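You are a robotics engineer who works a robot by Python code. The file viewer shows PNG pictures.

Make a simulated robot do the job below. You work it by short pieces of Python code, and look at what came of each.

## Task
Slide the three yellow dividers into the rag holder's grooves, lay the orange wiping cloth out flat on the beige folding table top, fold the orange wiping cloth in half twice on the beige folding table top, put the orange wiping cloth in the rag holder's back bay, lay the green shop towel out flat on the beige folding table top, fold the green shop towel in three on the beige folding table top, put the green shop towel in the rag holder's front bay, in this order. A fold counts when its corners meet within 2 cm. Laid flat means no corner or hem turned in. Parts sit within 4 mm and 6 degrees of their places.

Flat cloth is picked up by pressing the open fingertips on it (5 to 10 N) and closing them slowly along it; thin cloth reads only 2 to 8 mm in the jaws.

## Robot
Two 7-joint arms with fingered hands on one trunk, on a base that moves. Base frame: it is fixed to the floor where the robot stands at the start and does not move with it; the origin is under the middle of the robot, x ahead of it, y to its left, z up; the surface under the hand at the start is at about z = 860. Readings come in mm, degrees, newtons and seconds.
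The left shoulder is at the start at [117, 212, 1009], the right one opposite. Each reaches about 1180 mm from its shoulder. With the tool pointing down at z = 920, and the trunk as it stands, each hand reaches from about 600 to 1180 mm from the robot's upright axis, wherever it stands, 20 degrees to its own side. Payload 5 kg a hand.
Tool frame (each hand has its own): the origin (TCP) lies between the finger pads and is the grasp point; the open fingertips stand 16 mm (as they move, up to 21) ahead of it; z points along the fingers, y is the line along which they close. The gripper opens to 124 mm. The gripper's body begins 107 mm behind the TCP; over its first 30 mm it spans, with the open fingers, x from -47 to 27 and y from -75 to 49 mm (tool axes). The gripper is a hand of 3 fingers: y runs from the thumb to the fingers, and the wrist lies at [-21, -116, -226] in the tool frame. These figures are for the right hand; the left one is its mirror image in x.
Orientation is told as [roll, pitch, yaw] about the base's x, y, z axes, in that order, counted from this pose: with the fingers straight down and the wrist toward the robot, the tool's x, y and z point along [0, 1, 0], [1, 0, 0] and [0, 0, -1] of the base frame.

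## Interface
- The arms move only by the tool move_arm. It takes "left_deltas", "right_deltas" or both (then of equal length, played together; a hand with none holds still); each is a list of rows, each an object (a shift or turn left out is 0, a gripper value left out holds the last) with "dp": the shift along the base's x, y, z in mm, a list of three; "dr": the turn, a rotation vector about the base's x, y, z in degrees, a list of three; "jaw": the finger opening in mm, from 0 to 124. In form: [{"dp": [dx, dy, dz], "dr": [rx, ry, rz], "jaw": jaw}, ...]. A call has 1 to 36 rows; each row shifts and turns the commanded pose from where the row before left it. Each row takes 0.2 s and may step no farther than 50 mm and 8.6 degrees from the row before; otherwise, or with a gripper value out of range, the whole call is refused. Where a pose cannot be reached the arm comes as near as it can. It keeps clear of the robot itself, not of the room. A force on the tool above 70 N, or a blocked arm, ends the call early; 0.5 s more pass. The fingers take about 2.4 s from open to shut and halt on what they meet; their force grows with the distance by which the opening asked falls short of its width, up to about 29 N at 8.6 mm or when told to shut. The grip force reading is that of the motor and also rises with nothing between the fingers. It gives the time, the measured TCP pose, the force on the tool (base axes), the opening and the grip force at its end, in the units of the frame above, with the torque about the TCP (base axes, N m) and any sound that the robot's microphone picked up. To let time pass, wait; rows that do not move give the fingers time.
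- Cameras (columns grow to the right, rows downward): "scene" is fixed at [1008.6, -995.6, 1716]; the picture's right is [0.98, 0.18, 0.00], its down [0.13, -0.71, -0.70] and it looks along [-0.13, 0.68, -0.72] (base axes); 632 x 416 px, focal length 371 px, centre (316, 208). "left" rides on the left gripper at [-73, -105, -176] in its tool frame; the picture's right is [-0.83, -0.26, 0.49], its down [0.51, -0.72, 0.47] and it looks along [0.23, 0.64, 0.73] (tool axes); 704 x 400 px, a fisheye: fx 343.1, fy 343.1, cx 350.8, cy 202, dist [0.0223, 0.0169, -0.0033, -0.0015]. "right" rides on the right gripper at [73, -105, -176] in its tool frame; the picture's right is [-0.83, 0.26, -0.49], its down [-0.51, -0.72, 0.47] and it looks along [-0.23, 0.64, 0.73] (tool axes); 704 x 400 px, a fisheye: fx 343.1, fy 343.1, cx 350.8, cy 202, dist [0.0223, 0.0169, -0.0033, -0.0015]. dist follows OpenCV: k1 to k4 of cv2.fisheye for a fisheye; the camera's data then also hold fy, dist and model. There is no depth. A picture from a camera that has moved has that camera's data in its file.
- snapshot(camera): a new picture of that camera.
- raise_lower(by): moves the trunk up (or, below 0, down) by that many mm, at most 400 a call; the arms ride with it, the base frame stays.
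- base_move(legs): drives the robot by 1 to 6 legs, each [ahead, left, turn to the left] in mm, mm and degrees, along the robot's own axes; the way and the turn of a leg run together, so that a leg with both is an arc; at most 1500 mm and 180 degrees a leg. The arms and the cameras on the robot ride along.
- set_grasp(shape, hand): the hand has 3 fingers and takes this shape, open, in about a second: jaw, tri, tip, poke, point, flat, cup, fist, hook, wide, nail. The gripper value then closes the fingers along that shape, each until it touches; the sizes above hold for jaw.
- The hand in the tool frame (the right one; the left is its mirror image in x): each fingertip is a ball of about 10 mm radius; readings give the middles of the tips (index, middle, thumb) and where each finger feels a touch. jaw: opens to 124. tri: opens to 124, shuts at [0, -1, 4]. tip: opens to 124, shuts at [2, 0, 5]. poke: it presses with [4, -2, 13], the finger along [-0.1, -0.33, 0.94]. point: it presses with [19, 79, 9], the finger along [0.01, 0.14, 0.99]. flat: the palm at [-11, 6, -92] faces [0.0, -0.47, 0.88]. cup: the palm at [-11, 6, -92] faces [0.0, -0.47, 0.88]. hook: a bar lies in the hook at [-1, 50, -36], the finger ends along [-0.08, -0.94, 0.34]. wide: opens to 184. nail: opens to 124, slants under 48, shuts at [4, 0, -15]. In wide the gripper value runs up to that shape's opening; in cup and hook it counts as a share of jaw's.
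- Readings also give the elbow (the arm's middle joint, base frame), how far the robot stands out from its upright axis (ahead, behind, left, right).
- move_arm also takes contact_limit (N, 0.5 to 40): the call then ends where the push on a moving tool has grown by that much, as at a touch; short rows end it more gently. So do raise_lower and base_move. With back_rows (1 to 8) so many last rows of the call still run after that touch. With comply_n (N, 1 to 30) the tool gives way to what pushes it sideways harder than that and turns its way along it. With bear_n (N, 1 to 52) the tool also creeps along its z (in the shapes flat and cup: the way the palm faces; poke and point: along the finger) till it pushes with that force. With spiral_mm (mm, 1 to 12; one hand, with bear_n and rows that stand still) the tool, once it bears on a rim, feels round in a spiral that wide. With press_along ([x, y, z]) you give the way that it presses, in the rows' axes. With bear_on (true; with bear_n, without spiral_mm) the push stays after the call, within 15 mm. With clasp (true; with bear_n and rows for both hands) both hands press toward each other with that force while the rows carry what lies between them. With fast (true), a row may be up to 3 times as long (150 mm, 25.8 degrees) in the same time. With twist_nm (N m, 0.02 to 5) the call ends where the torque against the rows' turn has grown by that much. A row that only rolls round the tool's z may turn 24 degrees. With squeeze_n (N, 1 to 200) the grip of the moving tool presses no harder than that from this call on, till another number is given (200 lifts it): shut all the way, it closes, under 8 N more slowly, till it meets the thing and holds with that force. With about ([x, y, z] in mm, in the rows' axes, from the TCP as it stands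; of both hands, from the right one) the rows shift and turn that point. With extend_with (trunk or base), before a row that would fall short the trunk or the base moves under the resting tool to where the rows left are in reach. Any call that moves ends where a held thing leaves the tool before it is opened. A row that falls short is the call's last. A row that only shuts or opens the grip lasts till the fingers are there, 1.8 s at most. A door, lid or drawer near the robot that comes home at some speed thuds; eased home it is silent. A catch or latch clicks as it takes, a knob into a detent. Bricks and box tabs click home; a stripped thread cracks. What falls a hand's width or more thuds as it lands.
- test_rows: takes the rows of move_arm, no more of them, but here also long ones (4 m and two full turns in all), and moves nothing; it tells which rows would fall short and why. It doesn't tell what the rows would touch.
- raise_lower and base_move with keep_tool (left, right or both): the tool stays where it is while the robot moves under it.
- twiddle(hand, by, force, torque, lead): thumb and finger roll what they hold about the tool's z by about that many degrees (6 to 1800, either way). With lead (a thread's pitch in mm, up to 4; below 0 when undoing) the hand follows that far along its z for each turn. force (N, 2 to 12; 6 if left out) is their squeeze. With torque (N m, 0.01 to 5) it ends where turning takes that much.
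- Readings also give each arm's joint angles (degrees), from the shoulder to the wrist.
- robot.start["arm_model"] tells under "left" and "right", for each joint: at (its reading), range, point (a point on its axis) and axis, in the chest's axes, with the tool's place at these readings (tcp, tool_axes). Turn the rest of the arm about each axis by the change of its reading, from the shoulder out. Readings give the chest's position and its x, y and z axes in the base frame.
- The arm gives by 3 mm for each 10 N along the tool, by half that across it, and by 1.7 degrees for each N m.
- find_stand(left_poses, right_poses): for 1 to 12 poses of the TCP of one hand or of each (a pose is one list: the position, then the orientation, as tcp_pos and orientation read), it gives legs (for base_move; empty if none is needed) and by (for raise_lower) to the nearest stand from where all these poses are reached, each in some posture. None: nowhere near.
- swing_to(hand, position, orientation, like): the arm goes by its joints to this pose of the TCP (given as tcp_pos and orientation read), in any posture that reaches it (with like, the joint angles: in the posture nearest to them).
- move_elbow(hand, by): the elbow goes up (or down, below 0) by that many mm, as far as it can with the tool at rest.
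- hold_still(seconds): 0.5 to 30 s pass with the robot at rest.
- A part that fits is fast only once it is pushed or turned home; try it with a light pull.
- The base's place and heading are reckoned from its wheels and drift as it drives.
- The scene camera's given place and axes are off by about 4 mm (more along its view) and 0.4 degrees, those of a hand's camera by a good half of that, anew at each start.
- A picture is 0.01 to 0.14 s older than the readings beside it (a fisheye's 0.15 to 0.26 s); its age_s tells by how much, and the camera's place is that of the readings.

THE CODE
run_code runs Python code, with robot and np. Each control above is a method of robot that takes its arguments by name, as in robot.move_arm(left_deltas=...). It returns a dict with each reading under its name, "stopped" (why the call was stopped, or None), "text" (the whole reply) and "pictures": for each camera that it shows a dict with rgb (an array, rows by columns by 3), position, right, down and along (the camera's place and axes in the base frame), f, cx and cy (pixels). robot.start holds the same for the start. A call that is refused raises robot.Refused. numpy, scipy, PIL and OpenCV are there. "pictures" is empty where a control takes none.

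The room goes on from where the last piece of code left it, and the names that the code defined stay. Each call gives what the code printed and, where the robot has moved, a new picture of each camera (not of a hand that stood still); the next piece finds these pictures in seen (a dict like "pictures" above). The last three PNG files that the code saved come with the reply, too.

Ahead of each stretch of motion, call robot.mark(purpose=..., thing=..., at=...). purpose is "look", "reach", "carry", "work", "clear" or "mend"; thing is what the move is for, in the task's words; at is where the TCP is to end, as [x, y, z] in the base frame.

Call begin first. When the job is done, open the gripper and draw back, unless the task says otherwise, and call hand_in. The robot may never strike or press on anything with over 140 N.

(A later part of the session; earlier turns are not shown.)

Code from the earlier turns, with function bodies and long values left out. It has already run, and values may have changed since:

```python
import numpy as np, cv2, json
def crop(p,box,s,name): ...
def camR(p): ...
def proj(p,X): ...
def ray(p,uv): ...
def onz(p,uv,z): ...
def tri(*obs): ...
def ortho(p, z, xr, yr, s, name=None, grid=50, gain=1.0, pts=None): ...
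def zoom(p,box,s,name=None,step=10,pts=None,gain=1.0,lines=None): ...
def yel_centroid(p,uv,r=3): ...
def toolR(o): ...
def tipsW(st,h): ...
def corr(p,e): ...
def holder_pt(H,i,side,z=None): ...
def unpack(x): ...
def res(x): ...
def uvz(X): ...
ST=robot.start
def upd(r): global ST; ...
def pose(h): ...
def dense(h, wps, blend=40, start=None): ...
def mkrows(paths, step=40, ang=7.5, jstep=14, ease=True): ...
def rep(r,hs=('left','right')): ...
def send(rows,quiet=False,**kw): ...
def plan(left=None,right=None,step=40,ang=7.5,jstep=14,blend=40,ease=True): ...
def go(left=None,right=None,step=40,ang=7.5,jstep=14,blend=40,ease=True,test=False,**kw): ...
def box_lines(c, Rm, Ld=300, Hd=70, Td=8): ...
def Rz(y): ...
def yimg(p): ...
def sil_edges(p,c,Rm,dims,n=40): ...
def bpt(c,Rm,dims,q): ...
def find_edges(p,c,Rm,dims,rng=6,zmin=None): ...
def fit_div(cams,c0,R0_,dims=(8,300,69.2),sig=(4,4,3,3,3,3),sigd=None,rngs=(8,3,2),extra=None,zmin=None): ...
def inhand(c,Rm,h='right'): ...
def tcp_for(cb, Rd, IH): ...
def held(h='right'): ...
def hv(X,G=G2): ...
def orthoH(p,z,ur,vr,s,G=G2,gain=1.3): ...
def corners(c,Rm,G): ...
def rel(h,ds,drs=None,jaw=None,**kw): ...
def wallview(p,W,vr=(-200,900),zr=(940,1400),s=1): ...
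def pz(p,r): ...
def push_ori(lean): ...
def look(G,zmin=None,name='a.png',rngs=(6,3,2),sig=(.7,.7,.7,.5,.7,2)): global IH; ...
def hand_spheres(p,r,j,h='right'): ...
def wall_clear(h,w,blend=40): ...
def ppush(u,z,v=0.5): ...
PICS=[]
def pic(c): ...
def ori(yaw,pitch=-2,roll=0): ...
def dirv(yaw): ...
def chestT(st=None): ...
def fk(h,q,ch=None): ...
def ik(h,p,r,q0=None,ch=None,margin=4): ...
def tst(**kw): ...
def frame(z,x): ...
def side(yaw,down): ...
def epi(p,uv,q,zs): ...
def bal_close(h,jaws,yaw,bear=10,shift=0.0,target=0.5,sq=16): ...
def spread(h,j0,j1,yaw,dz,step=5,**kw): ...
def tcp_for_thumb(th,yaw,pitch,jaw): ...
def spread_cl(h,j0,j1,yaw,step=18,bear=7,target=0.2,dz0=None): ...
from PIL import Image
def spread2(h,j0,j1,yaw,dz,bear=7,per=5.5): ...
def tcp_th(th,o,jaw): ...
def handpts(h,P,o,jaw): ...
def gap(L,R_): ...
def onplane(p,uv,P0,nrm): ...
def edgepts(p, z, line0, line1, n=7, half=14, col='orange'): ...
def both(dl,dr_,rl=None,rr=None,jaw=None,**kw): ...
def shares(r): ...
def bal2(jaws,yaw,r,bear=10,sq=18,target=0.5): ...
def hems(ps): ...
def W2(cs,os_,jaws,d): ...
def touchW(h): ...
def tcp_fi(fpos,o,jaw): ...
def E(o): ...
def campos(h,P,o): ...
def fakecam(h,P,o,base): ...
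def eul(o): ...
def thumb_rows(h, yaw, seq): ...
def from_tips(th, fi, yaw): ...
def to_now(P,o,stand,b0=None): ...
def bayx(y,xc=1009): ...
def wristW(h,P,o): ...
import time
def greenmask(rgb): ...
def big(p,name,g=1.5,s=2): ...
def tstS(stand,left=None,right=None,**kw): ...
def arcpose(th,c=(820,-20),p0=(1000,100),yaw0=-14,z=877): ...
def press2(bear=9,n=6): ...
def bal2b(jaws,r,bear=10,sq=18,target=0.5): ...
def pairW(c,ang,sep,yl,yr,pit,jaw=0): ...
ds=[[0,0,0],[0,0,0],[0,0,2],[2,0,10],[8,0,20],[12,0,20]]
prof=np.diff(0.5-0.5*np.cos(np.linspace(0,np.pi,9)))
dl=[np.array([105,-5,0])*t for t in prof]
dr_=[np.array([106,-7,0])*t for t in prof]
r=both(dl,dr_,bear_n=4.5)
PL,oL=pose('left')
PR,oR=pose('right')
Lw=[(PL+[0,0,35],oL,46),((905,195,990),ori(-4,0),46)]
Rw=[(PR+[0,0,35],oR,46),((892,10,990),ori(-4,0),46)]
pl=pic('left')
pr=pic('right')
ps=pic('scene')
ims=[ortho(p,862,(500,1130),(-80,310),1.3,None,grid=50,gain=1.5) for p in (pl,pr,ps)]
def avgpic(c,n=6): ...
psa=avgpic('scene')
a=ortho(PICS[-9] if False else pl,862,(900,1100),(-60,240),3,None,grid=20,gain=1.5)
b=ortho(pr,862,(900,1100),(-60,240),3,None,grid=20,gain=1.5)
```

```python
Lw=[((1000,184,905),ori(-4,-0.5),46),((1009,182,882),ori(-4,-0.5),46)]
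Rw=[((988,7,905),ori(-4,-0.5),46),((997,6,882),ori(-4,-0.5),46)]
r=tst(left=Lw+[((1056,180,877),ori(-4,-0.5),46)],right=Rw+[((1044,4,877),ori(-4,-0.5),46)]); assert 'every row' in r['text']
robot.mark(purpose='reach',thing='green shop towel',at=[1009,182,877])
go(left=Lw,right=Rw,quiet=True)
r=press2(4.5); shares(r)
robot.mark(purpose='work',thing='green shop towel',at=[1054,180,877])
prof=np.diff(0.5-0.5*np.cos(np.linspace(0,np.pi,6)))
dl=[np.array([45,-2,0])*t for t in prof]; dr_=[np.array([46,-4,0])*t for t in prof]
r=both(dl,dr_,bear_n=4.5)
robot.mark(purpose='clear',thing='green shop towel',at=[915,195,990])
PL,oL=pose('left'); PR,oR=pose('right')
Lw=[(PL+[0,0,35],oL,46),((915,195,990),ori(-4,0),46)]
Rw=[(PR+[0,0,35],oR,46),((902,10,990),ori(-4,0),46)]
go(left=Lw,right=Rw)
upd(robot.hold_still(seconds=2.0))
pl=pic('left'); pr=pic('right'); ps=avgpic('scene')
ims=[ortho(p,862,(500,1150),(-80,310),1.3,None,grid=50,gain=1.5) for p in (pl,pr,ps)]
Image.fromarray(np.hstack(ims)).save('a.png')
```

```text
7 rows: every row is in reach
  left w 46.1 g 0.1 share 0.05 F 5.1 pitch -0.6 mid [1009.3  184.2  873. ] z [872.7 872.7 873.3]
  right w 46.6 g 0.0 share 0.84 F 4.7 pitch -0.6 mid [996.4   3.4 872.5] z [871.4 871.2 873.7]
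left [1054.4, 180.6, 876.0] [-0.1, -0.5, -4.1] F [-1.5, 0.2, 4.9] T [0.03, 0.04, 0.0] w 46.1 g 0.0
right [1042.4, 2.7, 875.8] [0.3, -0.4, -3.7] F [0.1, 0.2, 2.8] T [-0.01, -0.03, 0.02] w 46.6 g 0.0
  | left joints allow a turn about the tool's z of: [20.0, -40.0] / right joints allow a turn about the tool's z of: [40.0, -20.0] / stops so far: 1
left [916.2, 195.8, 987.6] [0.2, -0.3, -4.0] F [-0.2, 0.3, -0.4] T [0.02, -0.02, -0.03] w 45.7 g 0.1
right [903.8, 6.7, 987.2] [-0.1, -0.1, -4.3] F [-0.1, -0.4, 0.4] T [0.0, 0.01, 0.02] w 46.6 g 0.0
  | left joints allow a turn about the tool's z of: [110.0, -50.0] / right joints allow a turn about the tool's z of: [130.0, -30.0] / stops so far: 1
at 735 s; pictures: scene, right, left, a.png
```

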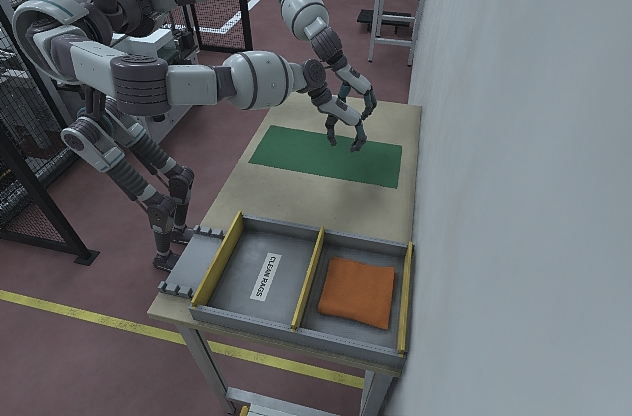

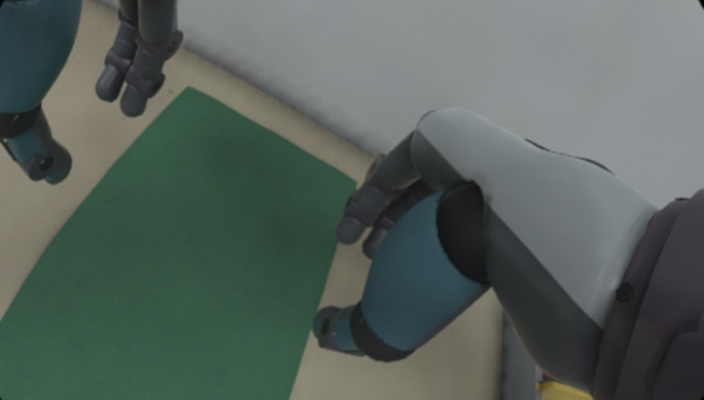

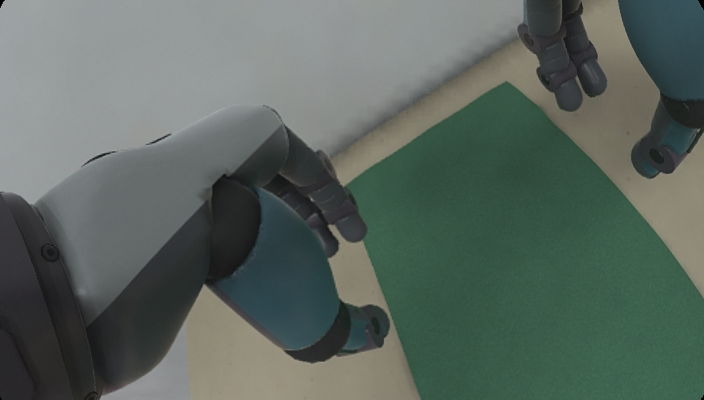

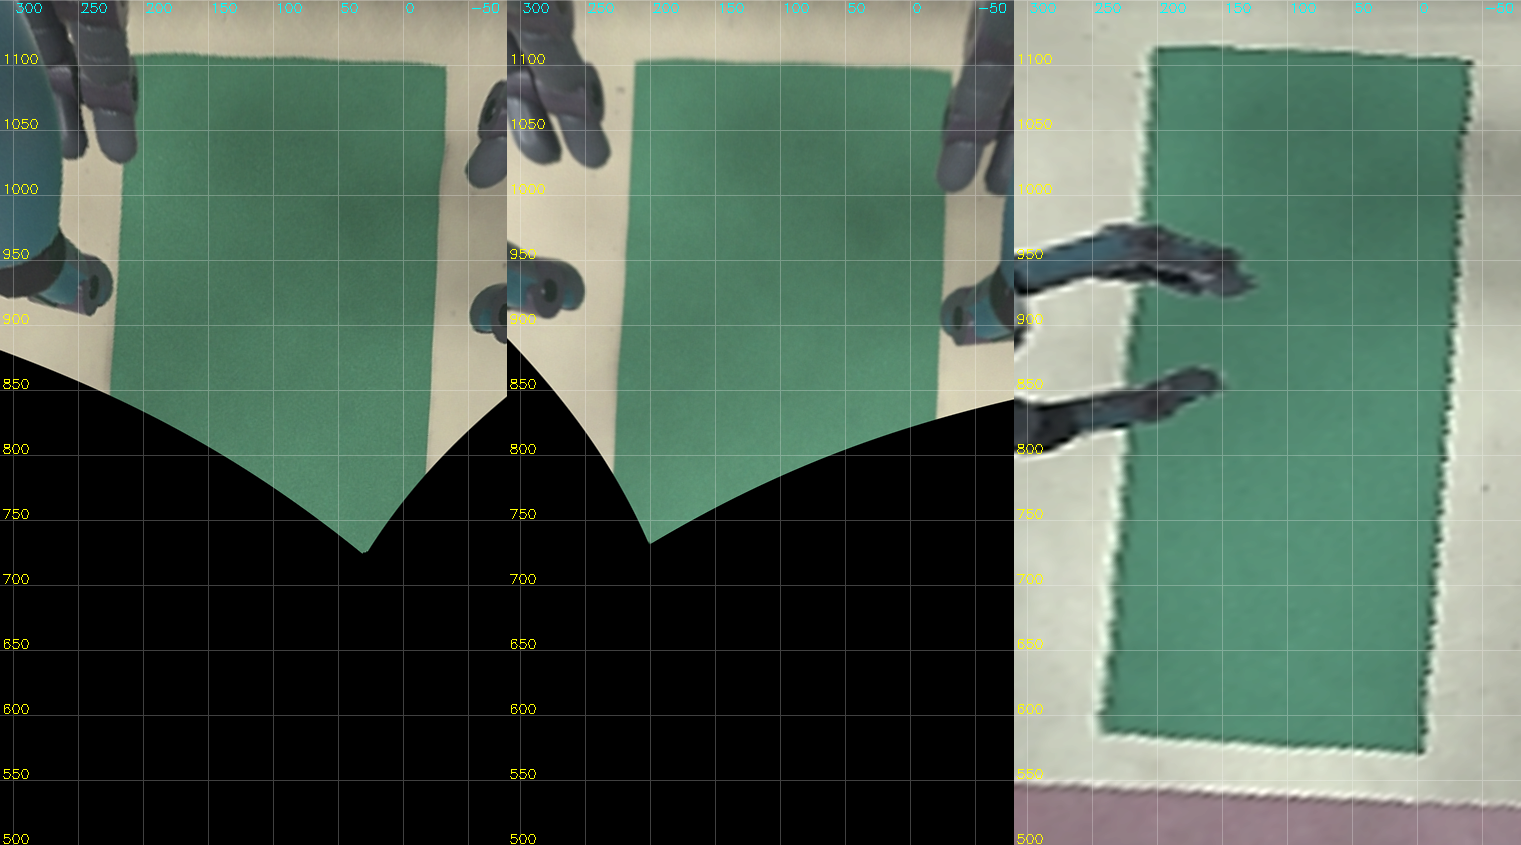

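```python
def fitline(P):
    c=P.mean(0); u=np.linalg.svd(P-c)[2][0]; return c,u
def isect(l1,l2):
    t=np.linalg.solve(np.array([l1[1],-l2[1]]).T,l2[0]-l1[0]); return l1[0]+t[0]*l1[1]
def quad(p,C,z=862,n=15,half=12,m=0.08):
    # C: corners counter-clockwise seen from above
    Ls=[]
    for i in range(4):
        a=np.array(C[i],float); b=np.array(C[(i+1)%4],float)
        P=edgepts(p,z,a+(b-a)*m,b-(b-a)*m,n=n,half=half,col='green'); Ls.append(P)
    return Ls
C=[(570,-5),(1104,-43),(1114,203),(587,246)]
Ls=quad(ps,C); ln=[fitline(P) for P in Ls]
Q=np.array([isect(ln[i-1],ln[i]) for i in range(4)]); print(Q.round(1)); print([round(np.linalg.norm(Q[i]-Q[(i+1)%4]),1) for i in range(4)])
print(Ls[1].round(1).tolist()); print(Ls[3].round(1).tolist())
for p in (pl,pr):
    print(p['cam'])
    print('far',edgepts(p,862,(1098,-22),(1105,195),n=6,half=10,col='green').round(1).tolist())
    print('right',edgepts(p,862,(860,-21),(1080,-31),n=5,half=10,col='green').round(1).tolist())
    print('left',edgepts(p,862,(1080,211),(860,225),n=5,half=10,col='green').round(1).tolist())
```

```text
[[ 570.3   -5. ]
 [1104.2  -41.6]
 [1115.5  201.8]
 [ 586.1  242.5]]
[np.float64(535.1), np.float64(243.6), np.float64(530.9), np.float64(248.0)]
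[[1105.3, -23.3], [1105.6, -8.6], [1105.5, 6.2], [1106.6, 21.0], [1107.7, 35.7], [1109.0, 50.4], [1110.1, 65.2], [1110.0, 80.0], [1110.8, 94.7], [1110.7, 109.5], [1111.8, 124.2], [1112.1, 139.0], [1114.0, 153.7], [1114.3, 168.5], [1113.7, 183.3]]
[[586.1, 225.9], [584.1, 210.9], [583.4, 195.8], [581.8, 180.8], [581.1, 165.7], [580.0, 150.7], [579.8, 135.5], [577.5, 120.6], [576.2, 105.5], [575.5, 90.4], [575.4, 75.3], [574.9, 60.2], [573.9, 45.2], [573.6, 30.1], [571.6, 15.1]]
left
far [[1099.7, -22.1], [1102.1, 21.3], [1104.0, 64.7], [1104.7, 108.1], [1106.8, 151.5], [1107.5, 194.9]]
right [[860.0, -21.5], [915.0, -24.0], [970.0, -26.2], [1024.9, -30.0], [1079.9, -32.7]]
left [[1079.8, 207.3], [1025.0, 214.0], [970.0, 217.5], [914.9, 220.5], [860.0, 224.5]]
right
far [[1095.0, -21.9], [1097.7, 21.5], [1099.6, 64.8], [1100.5, 108.3], [1102.1, 151.6], [1103.0, 195.1]]
right [[860.0, -21.0], [915.0, -24.2], [970.0, -25.8], [1025.3, -21.8], [1080.0, -30.8]]
left [[1080.0, 211.5], [1025.0, 214.3], [969.9, 217.0], [914.9, 220.0], [860.0, 224.5]]
at 735 s; pictures: none, as the robot has not moved
```

```python
def simfold(path,S=360.,Lg=11.,ds=6.,t2=5.,mu=0.8,verbose=False):
    # strip from hem 2 (pinned at x=0,z=0, lying toward -x) to the pinch; weight 1 per mm
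    N=int(round(S/ds)); ds=S/N; B=Lg**3; ks=3000./ds; kf=60.
    xp,H=path[0]
    # start: L shape
    s=np.arange(N+1)*ds; ly=-xp
    X=np.where(s[:,None]<=ly,np.stack([-s,0*s],1),np.stack([-ly+0*s,(s-ly)*H/(S-ly)],1))
    D2=np.zeros((N-1,N+1))
    for i in range(N-1): D2[i,i:i+3]=[1,-2,1]
    Kb=np.kron(B/ds**3*D2.T@D2,np.eye(2)); free=np.arange(2,2*N)
    Nf=np.zeros(N+1); out=[]
    def floor(X):
        im=np.argmin(X[:,0]); f=np.zeros(N+1); f[im+1:]=np.minimum(t2,np.arange(1,N-im+1)*ds*0.5); return f
    pts=[]
    for a,b in zip(path[:-1],path[1:]):
        n=max(1,int(np.hypot(b[0]-a[0],b[1]-a[1])/3)); pts+=[np.array(a)+(np.array(b)-a)*k/n for k in range(1,n+1)]
    for q in [np.array(path[0])]*3+pts:
        X0=X.copy(); X[-1]=q; fl=floor(X)
        def En(X):
            d=np.diff(X,axis=0); l=np.linalg.norm(d,axis=1); v=X.ravel(); pen=np.maximum(0,fl-X[:,1]); u=X[:,0]-X0[:,0]
            return .5*ks*((l-ds)**2).sum()+.5*v@Kb@v+ds*X[:,1].sum()+.5*kf*(pen**2).sum()+(mu*Nf*np.sqrt(u*u+1e-3)).sum()
        for it in range(40):
            d=np.diff(X,axis=0); l=np.linalg.norm(d,axis=1); e=d/l[:,None]; T=ks*(l-ds)
            g=(Kb@X.ravel()).reshape(-1,2); g[:-1]-=T[:,None]*e; g[1:]+=T[:,None]*e; g[:,1]+=ds
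            pen=np.maximum(0,fl-X[:,1]); g[:,1]-=kf*pen; u=X[:,0]-X0[:,0]; rr=np.sqrt(u*u+1e-3); g[:,0]+=mu*Nf*u/rr
            Hs=Kb.copy(); ee=e[:,:,None]*e[:,None,:]; Kk=ks*ee+(np.maximum(T,0)/l)[:,None,None]*(np.eye(2)-ee)
            for i in range(N):
                a=2*i; Hs[a:a+2,a:a+2]+=Kk[i]; Hs[a+2:a+4,a+2:a+4]+=Kk[i]; Hs[a:a+2,a+2:a+4]-=Kk[i]; Hs[a+2:a+4,a:a+2]-=Kk[i]
            dg=np.stack([mu*Nf/rr+0.01,kf*(pen>0)+0.01],1).ravel(); Hs[np.diag_indices_from(Hs)]+=dg
            st=np.zeros(2*N+2); st[free]=-np.linalg.solve(Hs[np.ix_(free,free)],g.ravel()[free]); st=st.reshape(-1,2)
            E0=En(X); al=1
            while al>1e-3 and En(X+al*st)>E0: al*=.5
            X=X+al*st
            if np.abs(al*st).max()<0.005: break
        Nf=kf*np.maximum(0,fl-X[:,1]); out.append((X.copy(),T[2]))
    return out
def landing(X,S=360.):
    N=len(X)-1; ds=S/N; im=np.argmin(X[:,0]); j=im+np.argmin(np.where(np.arange(N+1)[im:]>im+3,X[im:,1],1e9))
    return X[j,0]+(N-j)*ds, X[j,1], X[im,0]
t0=time.time()
for Lg in (8,11,15):
    for k in (10,20,30):
        path=[(-178,178),(-175,172),(k-140,140),(k-55,55)]
        o=simfold(path,Lg=Lg); X=o[-1][0]; im=np.argmin(X[:,0])
        print(Lg,k,'landing %.1f zc %.1f wrap %.1f'%landing(X),'loop h %.1f'%X[im:im+6,1].max(),round(time.time()-t0,1))
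```

```text
8 10 landing -24.0 zc 4.9 wrap -191.5 loop h 4.9 1.0
8 20 landing -17.8 zc 4.9 wrap -185.7 loop h 6.1 2.4
8 30 landing -10.4 zc 4.9 wrap -184.9 loop h 4.9 3.9
11 10 landing -23.5 zc 4.9 wrap -191.2 loop h 5.0 5.1
11 20 landing -16.6 zc 4.9 wrap -185.4 loop h 7.5 6.9
11 30 landing -10.0 zc 4.9 wrap -183.7 loop h 5.6 8.4
15 10 landing -13.3 zc 4.8 wrap -183.3 loop h 11.1 9.8
15 20 landing -3.4 zc 4.8 wrap -178.0 loop h 11.3 11.3
15 30 landing 4.0 zc 4.8 wrap -173.9 loop h 11.6 13.0
at 735 s; pictures: none, as the robot has not moved
```

```python
def simfold(path,S=360.,Lg=11.,ds=5.,t2=5.,mu=0.8):
    N=int(round(S/ds)); ds=S/N; B=Lg**3; ks=3000./ds; kf=60.
    xp,H=path[0]; s=np.arange(N+1)*ds; ly=S-H
    X=np.where(s[:,None]<=ly,np.stack([-s,0*s],1),np.stack([-ly+(s-ly)*(xp+ly)/H,(s-ly)],1))
    free=np.arange(2,2*N); Nf=np.zeros(N+1); out=[]; I=np.arange(N); I1=np.arange(N-1)
    def floor(X):
        f=np.zeros(N+1); d=np.diff(X[:,0]); k=np.argmax((d>0.3*ds)) if (d>0.3*ds).any() else N; f[k+1:]=t2; return f
    def angs(d): return np.arctan2(d[:-1,0]*d[1:,1]-d[:-1,1]*d[1:,0],(d[:-1]*d[1:]).sum(1))
    pts=[]
    for a,b in zip(path[:-1],path[1:]):
        n=max(1,int(np.hypot(b[0]-a[0],b[1]-a[1])/3)); pts+=[np.array(a)+(np.array(b)-a)*k/n for k in range(1,n+1)]
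    for q in [np.array(path[0],float)]*3+pts:
        X0=X.copy(); X[-1]=q; fl=floor(X)
        def En(X):
            d=np.diff(X,axis=0); l=np.linalg.norm(d,axis=1); pen=np.maximum(0,fl-X[:,1]); u=X[:,0]-X0[:,0]
            return .5*ks*((l-ds)**2).sum()+.5*B/ds*(angs(d)**2).sum()+ds*X[:,1].sum()+.5*kf*(pen**2).sum()+(mu*Nf*np.sqrt(u*u+1e-3)).sum()
        for it in range(40):
            d=np.diff(X,axis=0); l=np.linalg.norm(d,axis=1); e=d/l[:,None]; n=np.stack([-e[:,1],e[:,0]],1); T=ks*(l-ds); th=angs(d)
            Je=np.zeros((N,N+1,2)); Je[I,I]=-e; Je[I,I+1]=e; Je=Je.reshape(N,-1)
            Jn=np.zeros((N,N+1,2)); Jn[I,I]=-n/l[:,None]; Jn[I,I+1]=n/l[:,None]; Jn=Jn.reshape(N,-1); Jt=Jn[1:]-Jn[:-1]
            g=(Je.T@T+B/ds*Jt.T@th).reshape(-1,2); g[:,1]+=ds
            pen=np.maximum(0,fl-X[:,1]); g[:,1]-=kf*pen; u=X[:,0]-X0[:,0]; rr=np.sqrt(u*u+1e-3); g[:,0]+=mu*Nf*u/rr
            Hs=ks*Je.T@Je+B/ds*Jt.T@Jt+Jn.T@(Jn*(np.maximum(T,0)*l)[:,None])
            Hs[np.diag_indices_from(Hs)]+=np.stack([mu*Nf/rr+0.005,kf*(pen>0)+0.005],1).ravel()
            st=np.zeros(2*N+2); st[free]=-np.linalg.solve(Hs[np.ix_(free,free)],g.ravel()[free]); st=st.reshape(-1,2)
            E0=En(X); al=1
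            while al>1e-3 and En(X+al*st)>E0: al*=.5
            X=X+al*st
            if np.abs(al*st).max()<0.005: break
        Nf=kf*np.maximum(0,fl-X[:,1]); out.append((X.copy(),(T*e[:,0])[-3]))
    return out
t0=time.time(); img=np.full((3*330,3*450,3),255,np.uint8)
for a,Lg in enumerate((8,11,15)):
    for b,k in enumerate((20,32,44)):
        path=[(-160,200),(-175,175),(k*0.8-135,135),(k-100,100),(k-60,60)]
        o=simfold(path,Lg=Lg); X=o[-1][0]; im=np.argmin(X[:,0])
        Hs=np.array([x[0][-1,1] for x in o]); w=[round(float(o[np.argmin(abs(Hs-h))][0][:,0].min()),1) for h in (135,100,80,60)]
        print(Lg,k,'landing %.1f zc %.1f wrap %.1f'%landing(X),'wrap at H135,100,80,60',w,'a %.0f'%o[-1][1],round(time.time()-t0,1))
        for h in (175,135,100,80,60):
            X=o[np.argmin(abs(Hs-h))][0]; q=np.stack([b*450+420+X[:,0]*1.7,a*330+320-X[:,1]*1.7],1); cv2.polylines(img,[q.astype(np.int32)],False,(0,100,0),1,cv2.LINE_AA)
Image.fromarray(img).save('a.png')
```

```text
8 20 landing -11.0 zc 4.9 wrap -183.6 wrap at H135,100,80,60 [-183.7, -183.7, -183.6, -183.6] a 24 0.9
8 32 landing -7.1 zc 4.9 wrap -181.3 wrap at H135,100,80,60 [-181.8, -181.6, -181.4, -181.3] a 49 2.0
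8 44 landing 3.2 zc 4.9 wrap -176.1 wrap at H135,100,80,60 [-180.0, -179.2, -178.6, -176.1] a 57 4.4
11 20 landing -10.4 zc 4.9 wrap -182.3 wrap at H135,100,80,60 [-182.4, -182.3, -182.3, -182.3] a 21 5.2
11 32 landing -2.4 zc 4.9 wrap -178.2 wrap at H135,100,80,60 [-178.3, -178.2, -178.2, -178.2] a 32 6.4
11 44 landing 4.3 zc 4.9 wrap -174.1 wrap at H135,100,80,60 [-177.4, -177.1, -176.8, -174.1] a 52 8.1
15 20 landing -6.5 zc 4.9 wrap -178.5 wrap at H135,100,80,60 [-178.8, -178.5, -178.5, -178.5] a 13 9.3
15 32 landing 2.0 zc 4.9 wrap -174.4 wrap at H135,100,80,60 [-174.6, -174.5, -174.5, -174.4] a 19 10.4
15 44 landing 9.8 zc 4.9 wrap -170.7 wrap at H135,100,80,60 [-170.9, -170.8, -170.7, -170.7] a 30 11.9
at 735 s; pictures: a.png
```

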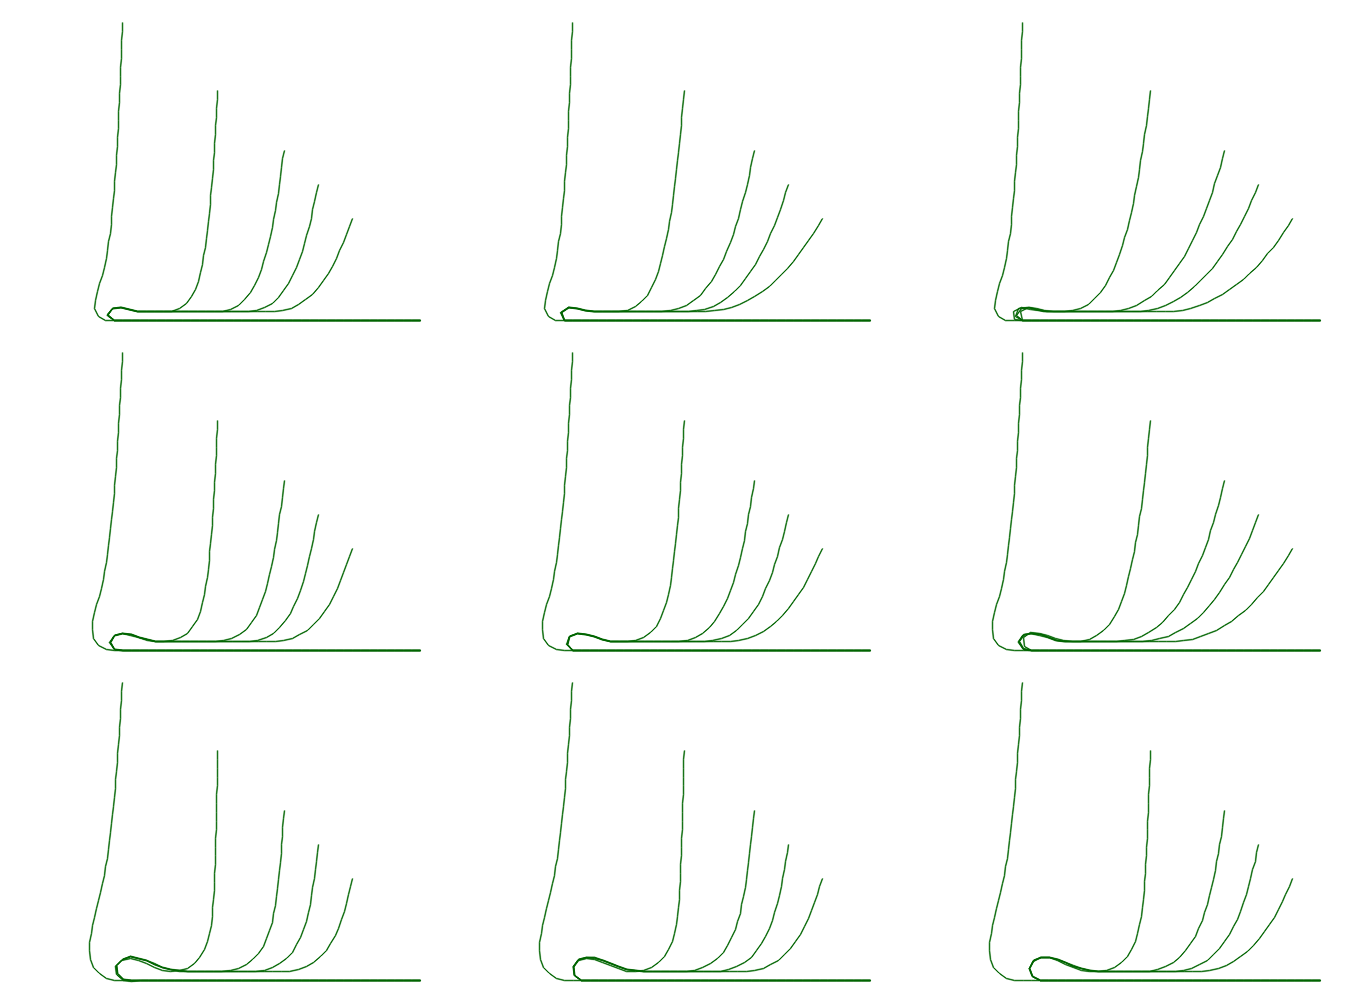

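```python
oLg=ori(-3,-0.2); oRg=ori(-3,-0.5)
Lw=[((927,194,925),oLg,46),((929.5,193,882),oLg,46)]
Rw=[((918,3,925),oRg,46),((921,3,882),oRg,46)]
r=tst(left=Lw,right=Rw); assert 'every row' in r['text']
robot.mark(purpose='reach',thing='green shop towel',at=[929,193,876])
go(left=Lw,right=Rw)
upd(robot.hold_still(seconds=0.5))
pl=pic('left'); pr=pic('right')
pts=np.vstack([tipsW(ST,'left'),tipsW(ST,'right')]); print(pts.round(1))
for p in (pl,pr): print(p['cam'],'far',edgepts(p,862,(1098,-22),(1105,195),n=6,half=12,col='green').round(1).tolist())
ims=[ortho(p,862,(860,1130),(-50,250),2.2,None,grid=20,gain=1.6,pts=pts) for p in (pl,pr)]
Image.fromarray(np.hstack(ims)).save('a.png')
```

```text
5 rows: every row is in reach
left [930.1, 193.4, 879.7] [0.1, -0.1, -3.3] F [-0.9, -0.3, 0.5] T [0.0, 0.01, -0.02] w 45.7 g 0.1
right [921.4, 2.8, 882.9] [0.0, -0.2, -2.8] F [-0.6, 0.0, -0.7] T [0.0, 0.0, 0.01] w 46.6 g 0.1
  | left joints allow a turn about the tool's z of: [90.0, -50.0] / right joints allow a turn about the tool's z of: [110.0, -30.0] / stops so far: 1
[[962.8 181.7 874.7]
 [964.1 206.3 874.3]
 [896.  194.9 876.2]
 [954.    9.2 877.7]
 [953.8 -14.9 876.8]
 [887.8   4.7 879.8]]
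left far [[1096.8, -22.0], [1099.6, 21.4], [1101.5, 64.8], [1102.7, 108.2], [1104.8, 151.6], [1105.7, 195.0]]
right far [[1096.0, -21.9], [1098.7, 21.4], [1100.6, 64.8], [1101.7, 108.2], [1103.6, 151.6], [1103.8, 195.0]]
at 737 s; pictures: scene, right, left, a.png
```

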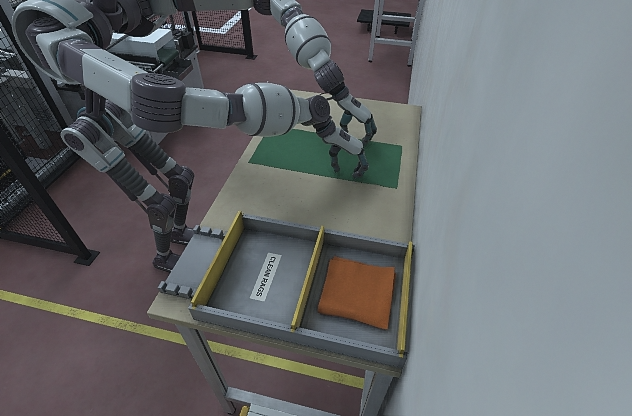

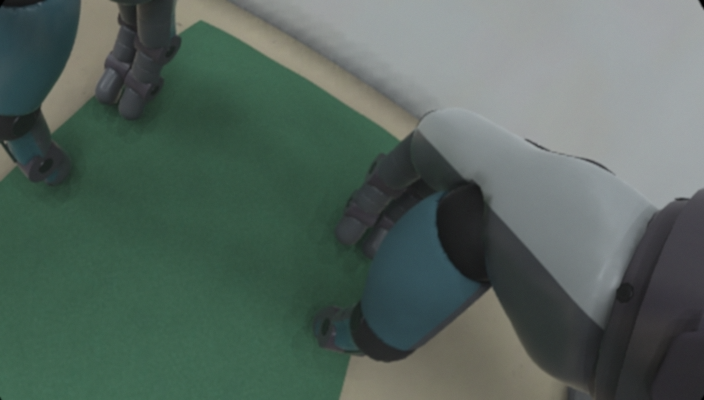

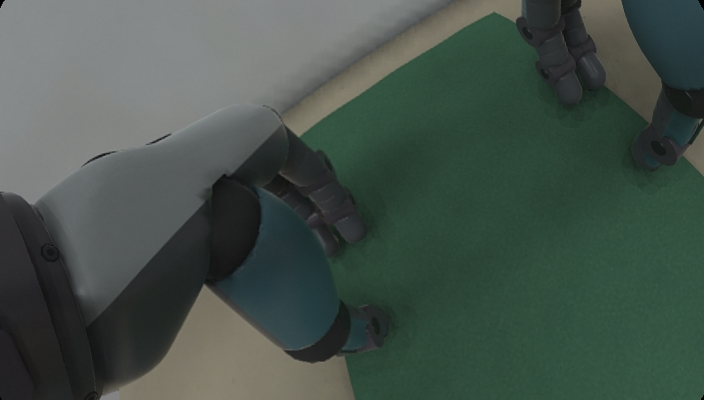

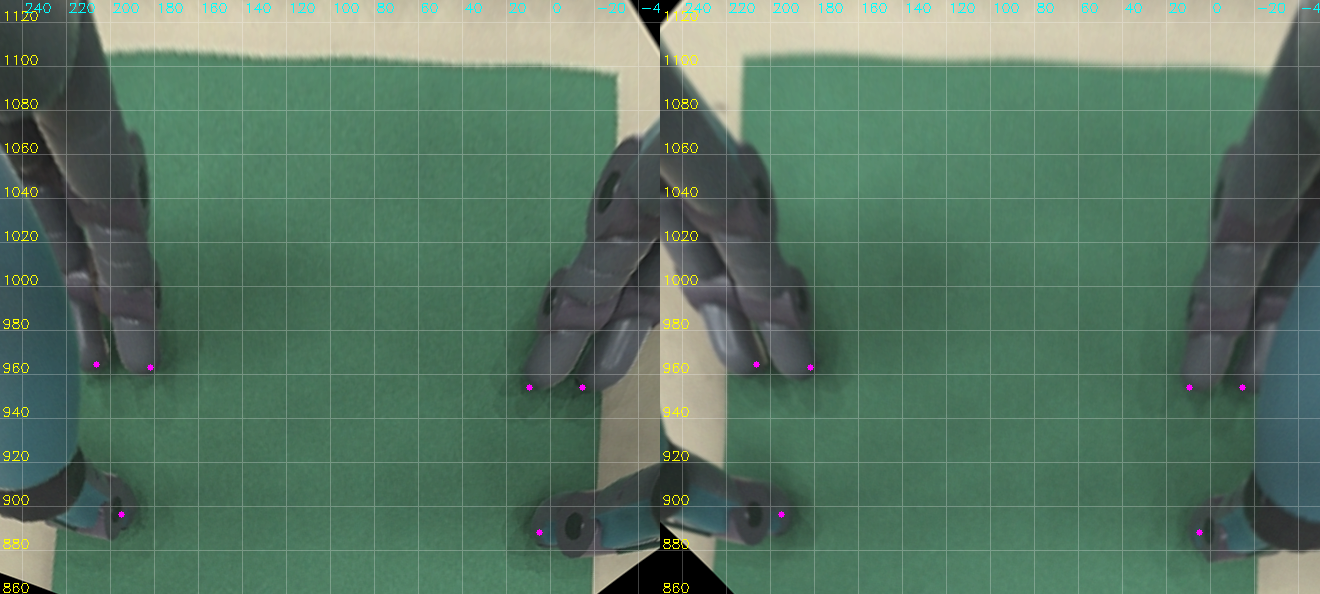

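```python
r=both([[-2,-2,-2]],[[-2,2,-4]],quiet=True)
r=press2(9); M0={h:(tipsW(ST,h)[2]+tipsW(ST,h)[:2].mean(0))/2 for h in ('left','right')}
r=bal2b([46,26,12,0],r,bear=9,sq=20)
upd(robot.hold_still(seconds=0.5))
pl=pic('left'); pr=pic('right'); ps=avgpic('scene')
for p in (pl,pr): print(p['cam'],'far',edgepts(p,862,(1076,-22),(1084,195),n=6,half=14,col='green').round(1).tolist())
print('near (scene)',edgepts(ps,862,(606,226),(592,15),n=6,half=16,col='green').round(1).tolist())
a=zoom(pl,(230,150,470,400),3,None,step=0,gain=1.8); b=zoom(pr,(234,150,474,400),3,None,step=0,gain=1.8)
Image.fromarray(np.hstack([a,b])).save('a.png'); print(M0,pose('left')[0],pose('right')[0])
```

```text
left w 45.0 g 0.1 share 0.22 F 7.7 pitch -0.5 mid [928.9 192.8 872.3] z [871.8 871.8 872.7]
  right w 44.1 g 0.1 share 0.22 F 8.5 pitch -0.6 mid [916.3   4.7 872.5] z [872.2 872.1 872.8]
jaw 26
  left w 21.6 g 1.8 share 0.48 F 8.4 pitch 0.0 mid [928.2 191.8 872.2] z [871.7 871.6 872.7]
  right w 27.8 g 0.1 share 0.34 F 8.8 pitch 0.0 mid [918.2   4.7 872.6] z [871.9 871.4 873.5]
jaw 12
  left w 11.0 g 6.5 share 0.43 F 7.6 pitch 0.2 mid [929.5 191.8 872.8] z [871.2 871.5 874.2]
  right w 12.5 g 0.1 share 0.47 F 11.1 pitch 0.2 mid [918.1   4.4 872.7] z [872.4 871.7 873.4]
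jaw 0
  left w 6.2 g 20.0 share 0.40 F 8.8 pitch 0.9 mid [929.6 191.7 873. ] z [870.9 871.5 874.8]
  right w 5.5 g 20.2 share -0.34 F 7.2 pitch 0.3 mid [919.    4.2 873.1] z [871.1 872.9 874.2]
left far [[1073.0, -21.9], [1075.4, 21.5], [1075.5, 64.9], [1076.3, 108.4], [1076.2, 151.8], [1077.0, 195.3]]
right far [[1075.4, 21.5], [1075.7, 64.9], [1076.1, 108.4], [1076.2, 151.8], [1076.5, 195.3]]
near (scene) [[608.1, 141.1], [603.6, 99.0], [601.0, 56.8], [597.2, 14.7]]
{'left': array([928.9, 192.8, 872.3]), 'right': array([916.3,   4.7, 872.5])} [926.4 190.2 874.4] [917.2   6.  874.5]
at 746 s; pictures: scene, right, left, a.png
```

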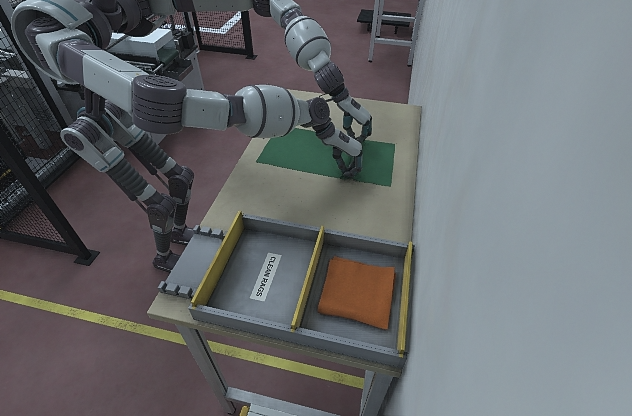

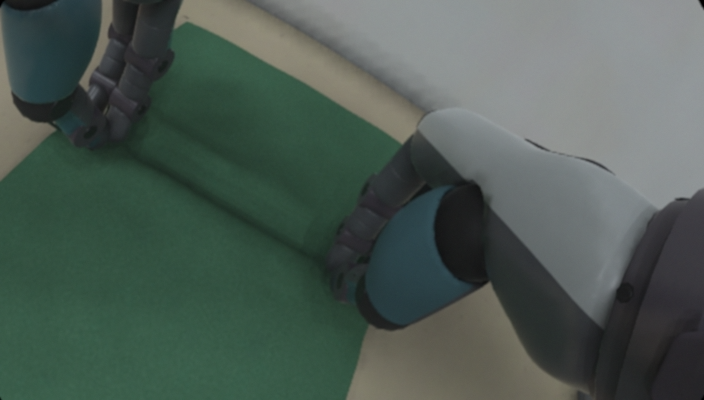

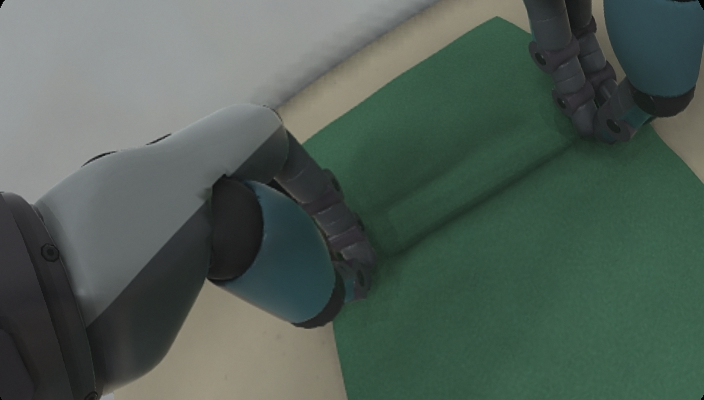

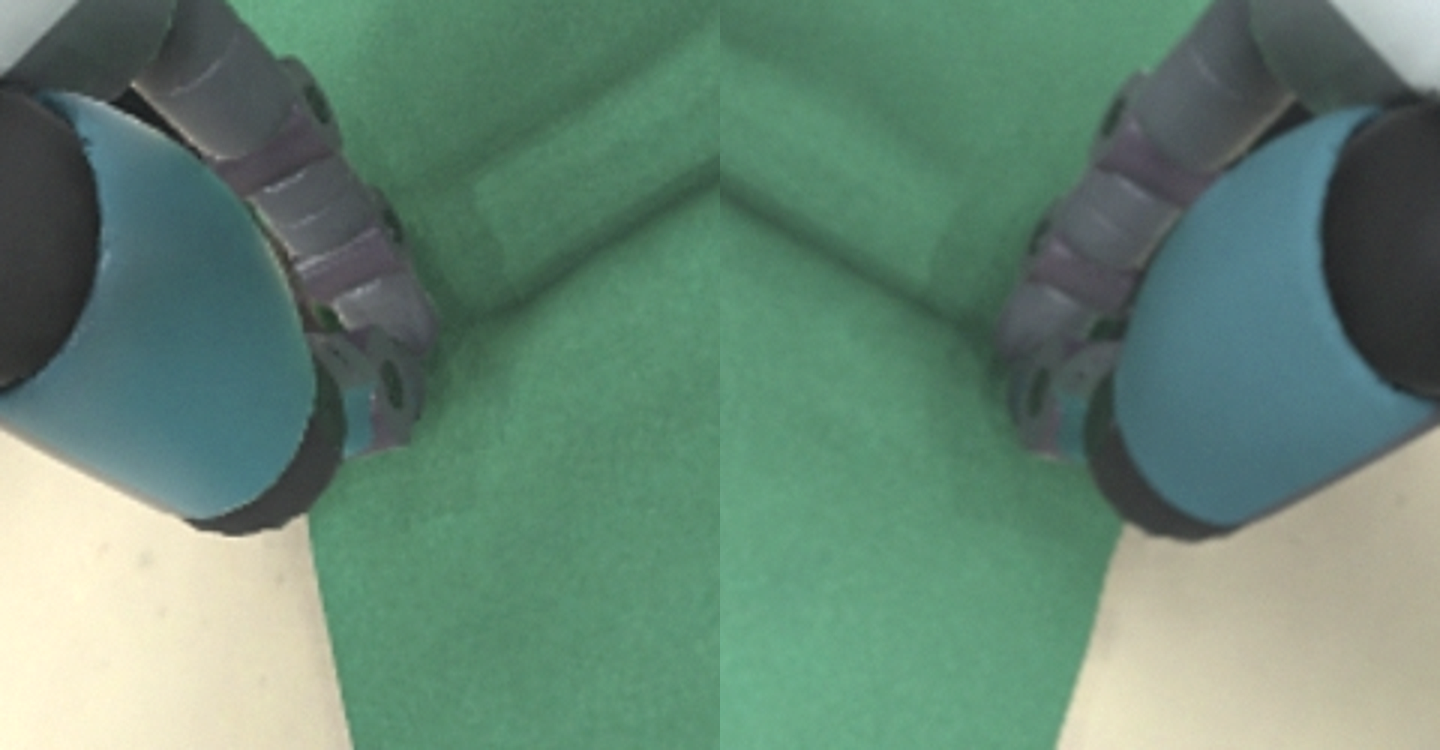

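```python
def foldW(x,z,pit=0,jaw=0,sep=187,dz=5,dx=0,yc=None):
    # pinch line square to the table, centre on the towel's axis; z is the left hand's height
    c=np.array([x,(98+(922-x)*0.042) if yc is None else yc,z]); a=np.radians(87.6); d=sep*np.array([np.cos(a),np.sin(a),0])
    return (c+d/2+[dx/2,0,0],ori(-2.4,pit),jaw),(c-d/2+[-dx/2,0,dz],ori(-2.4,pit),jaw)
def LR(K): return dict(left=[k[0] for k in K],right=[k[1] for k in K])
K=[foldW(918,950,dz=2),foldW(820,1150),foldW(775,1220,-2)]
r=tst(**LR(K),step=28); assert 'every row' in r['text']
robot.mark(purpose='work',thing='green shop towel',at=[779,197,1220])
r=both([[0,0,4],[0,0,8],[0,0,10]],[[0,0,4],[0,0,8],[0,0,10]],squeeze_n=20)
if min(r['left_width'],r['right_width'])>2.5:
    r=go(**LR(K),step=28,squeeze_n=20)
upd(robot.hold_still(seconds=1.5))
pl=pic('left'); pr=pic('right'); ps=pic('scene')
zoom(pl,(380,200,640,400),4.5,'a.png',gain=2.0,step=20); zoom(pr,(70,200,330,400),4.5,'b.png',gain=2.0,step=20)
zoom(ps,(240,20,360,200),5.5,'c.png',gain=1.6,step=20)
```

```text
16 rows: every row is in reach
left [929.2, 190.3, 888.4] [0.1, 1.0, -3.3] F [-0.6, 0.4, 0.3] T [0.01, 0.02, 0.0] w 4.5 g 19.8
right [918.0, 4.1, 889.4] [0.0, 0.5, -2.7] F [-0.7, 0.6, -0.3] T [0.01, 0.02, 0.03] w 0.0 g 20.0
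  | left joints allow a turn about the tool's z of: [90.0, -90.0] / right joints allow a turn about the tool's z of: [50.0, -30.0] / stops so far: 1
at 749 s; pictures: scene, right, left, a.png, b.png, c.png
```

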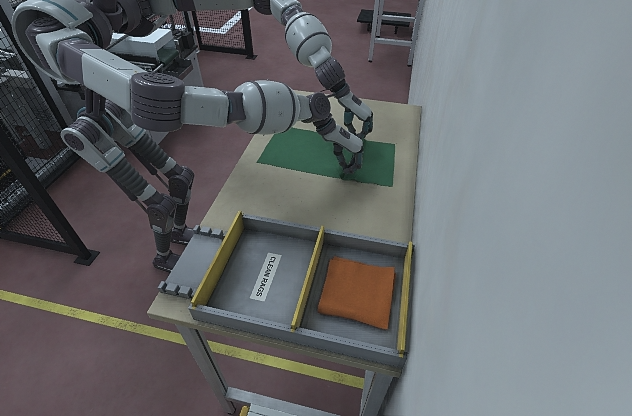

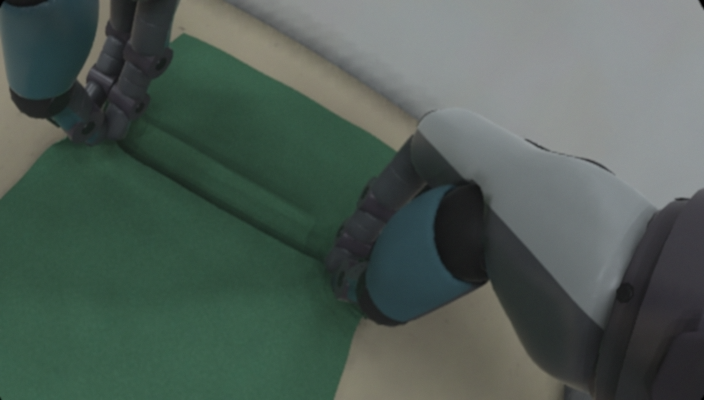

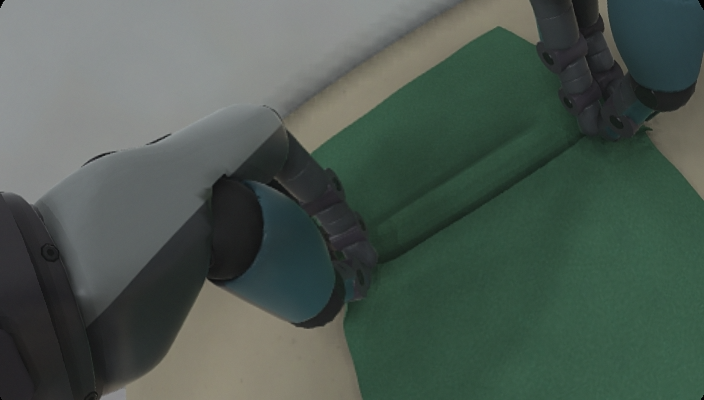

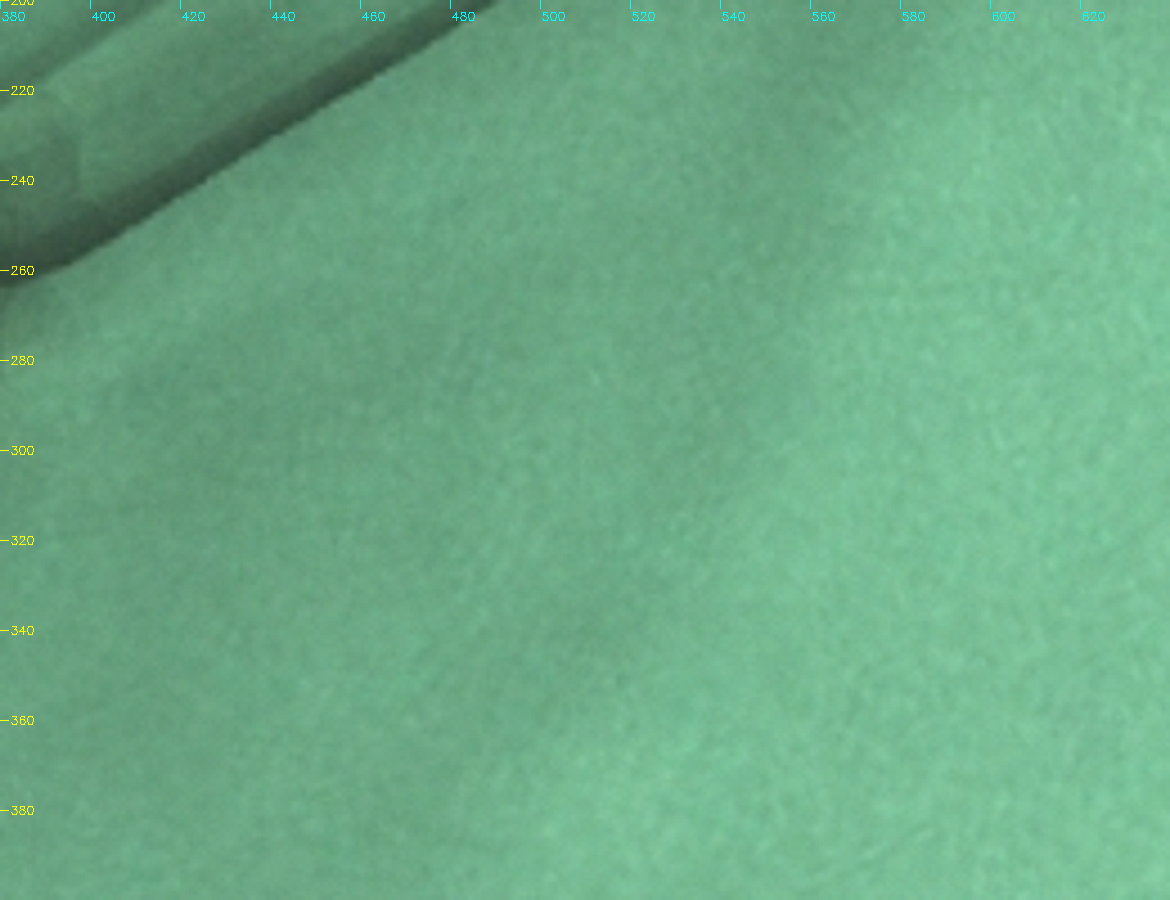

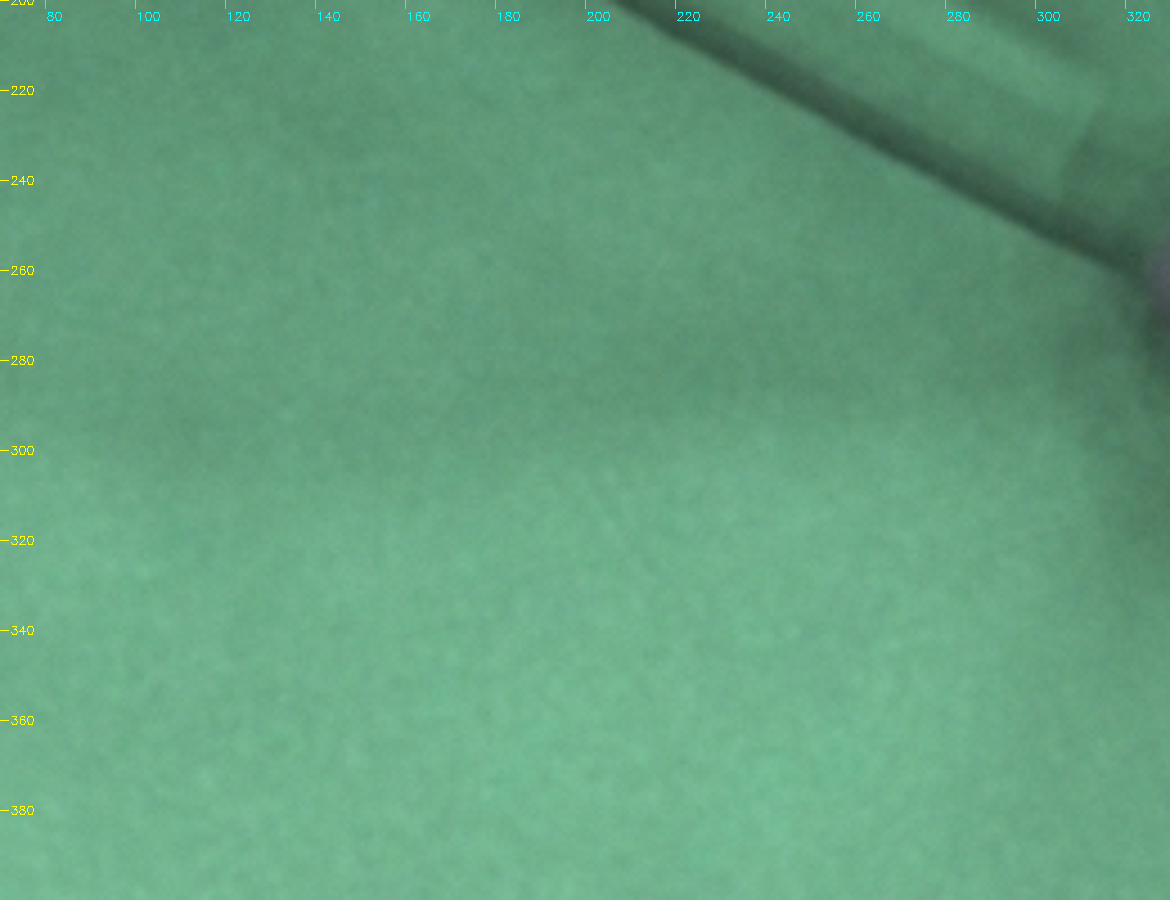

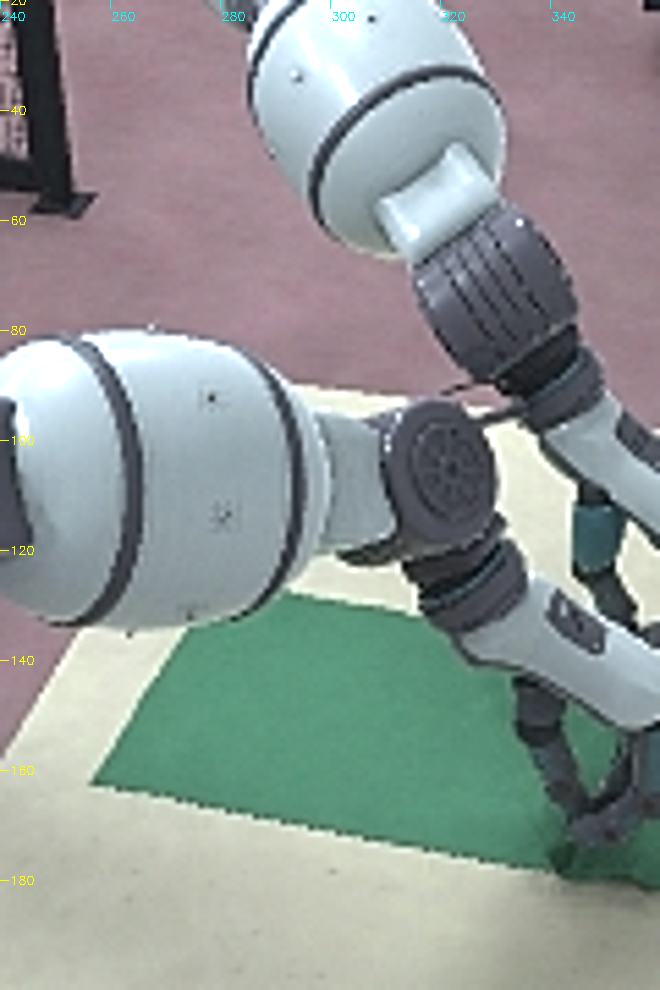

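```python
a=zoom(pl,(520,60,690,200),6,None,step=0,gain=1.9); b=zoom(pr,(30,60,200,200),6,None,step=0,gain=1.9)
Image.fromarray(a).save('a.png'); Image.fromarray(b).save('b.png')
zoom(avgpic('scene'),(320,140,380,195),16,'c.png',gain=1.8)
print(tipsW(ST,'left').round(1),tipsW(ST,'right').round(1),touchW('left'),touchW('right'),ST['left_width'],ST['right_width'],ST['right_fingertips'],ST['left_fingertips'])
```

```text
[[935.7 180.9 885.9]
 [938.3 205.3 885.5]
 [927.1 190.3 888.8]] [[925.4  11.1 884.8]
 [919.7 -11.4 887.4]
 [914.7   3.1 887.7]] [None, None, None] [None, None, None] 4.5 0.0 [[7.3, 7.5, 4.3], [-15.5, 2.9, 1.7], [-1.2, -2.8, 1.5]] [[-8.9, 7.4, 2.4], [15.6, 8.6, 2.8], [0.0, -1.8, -0.4]]
at 749 s; pictures: a.png, b.png, c.png
```

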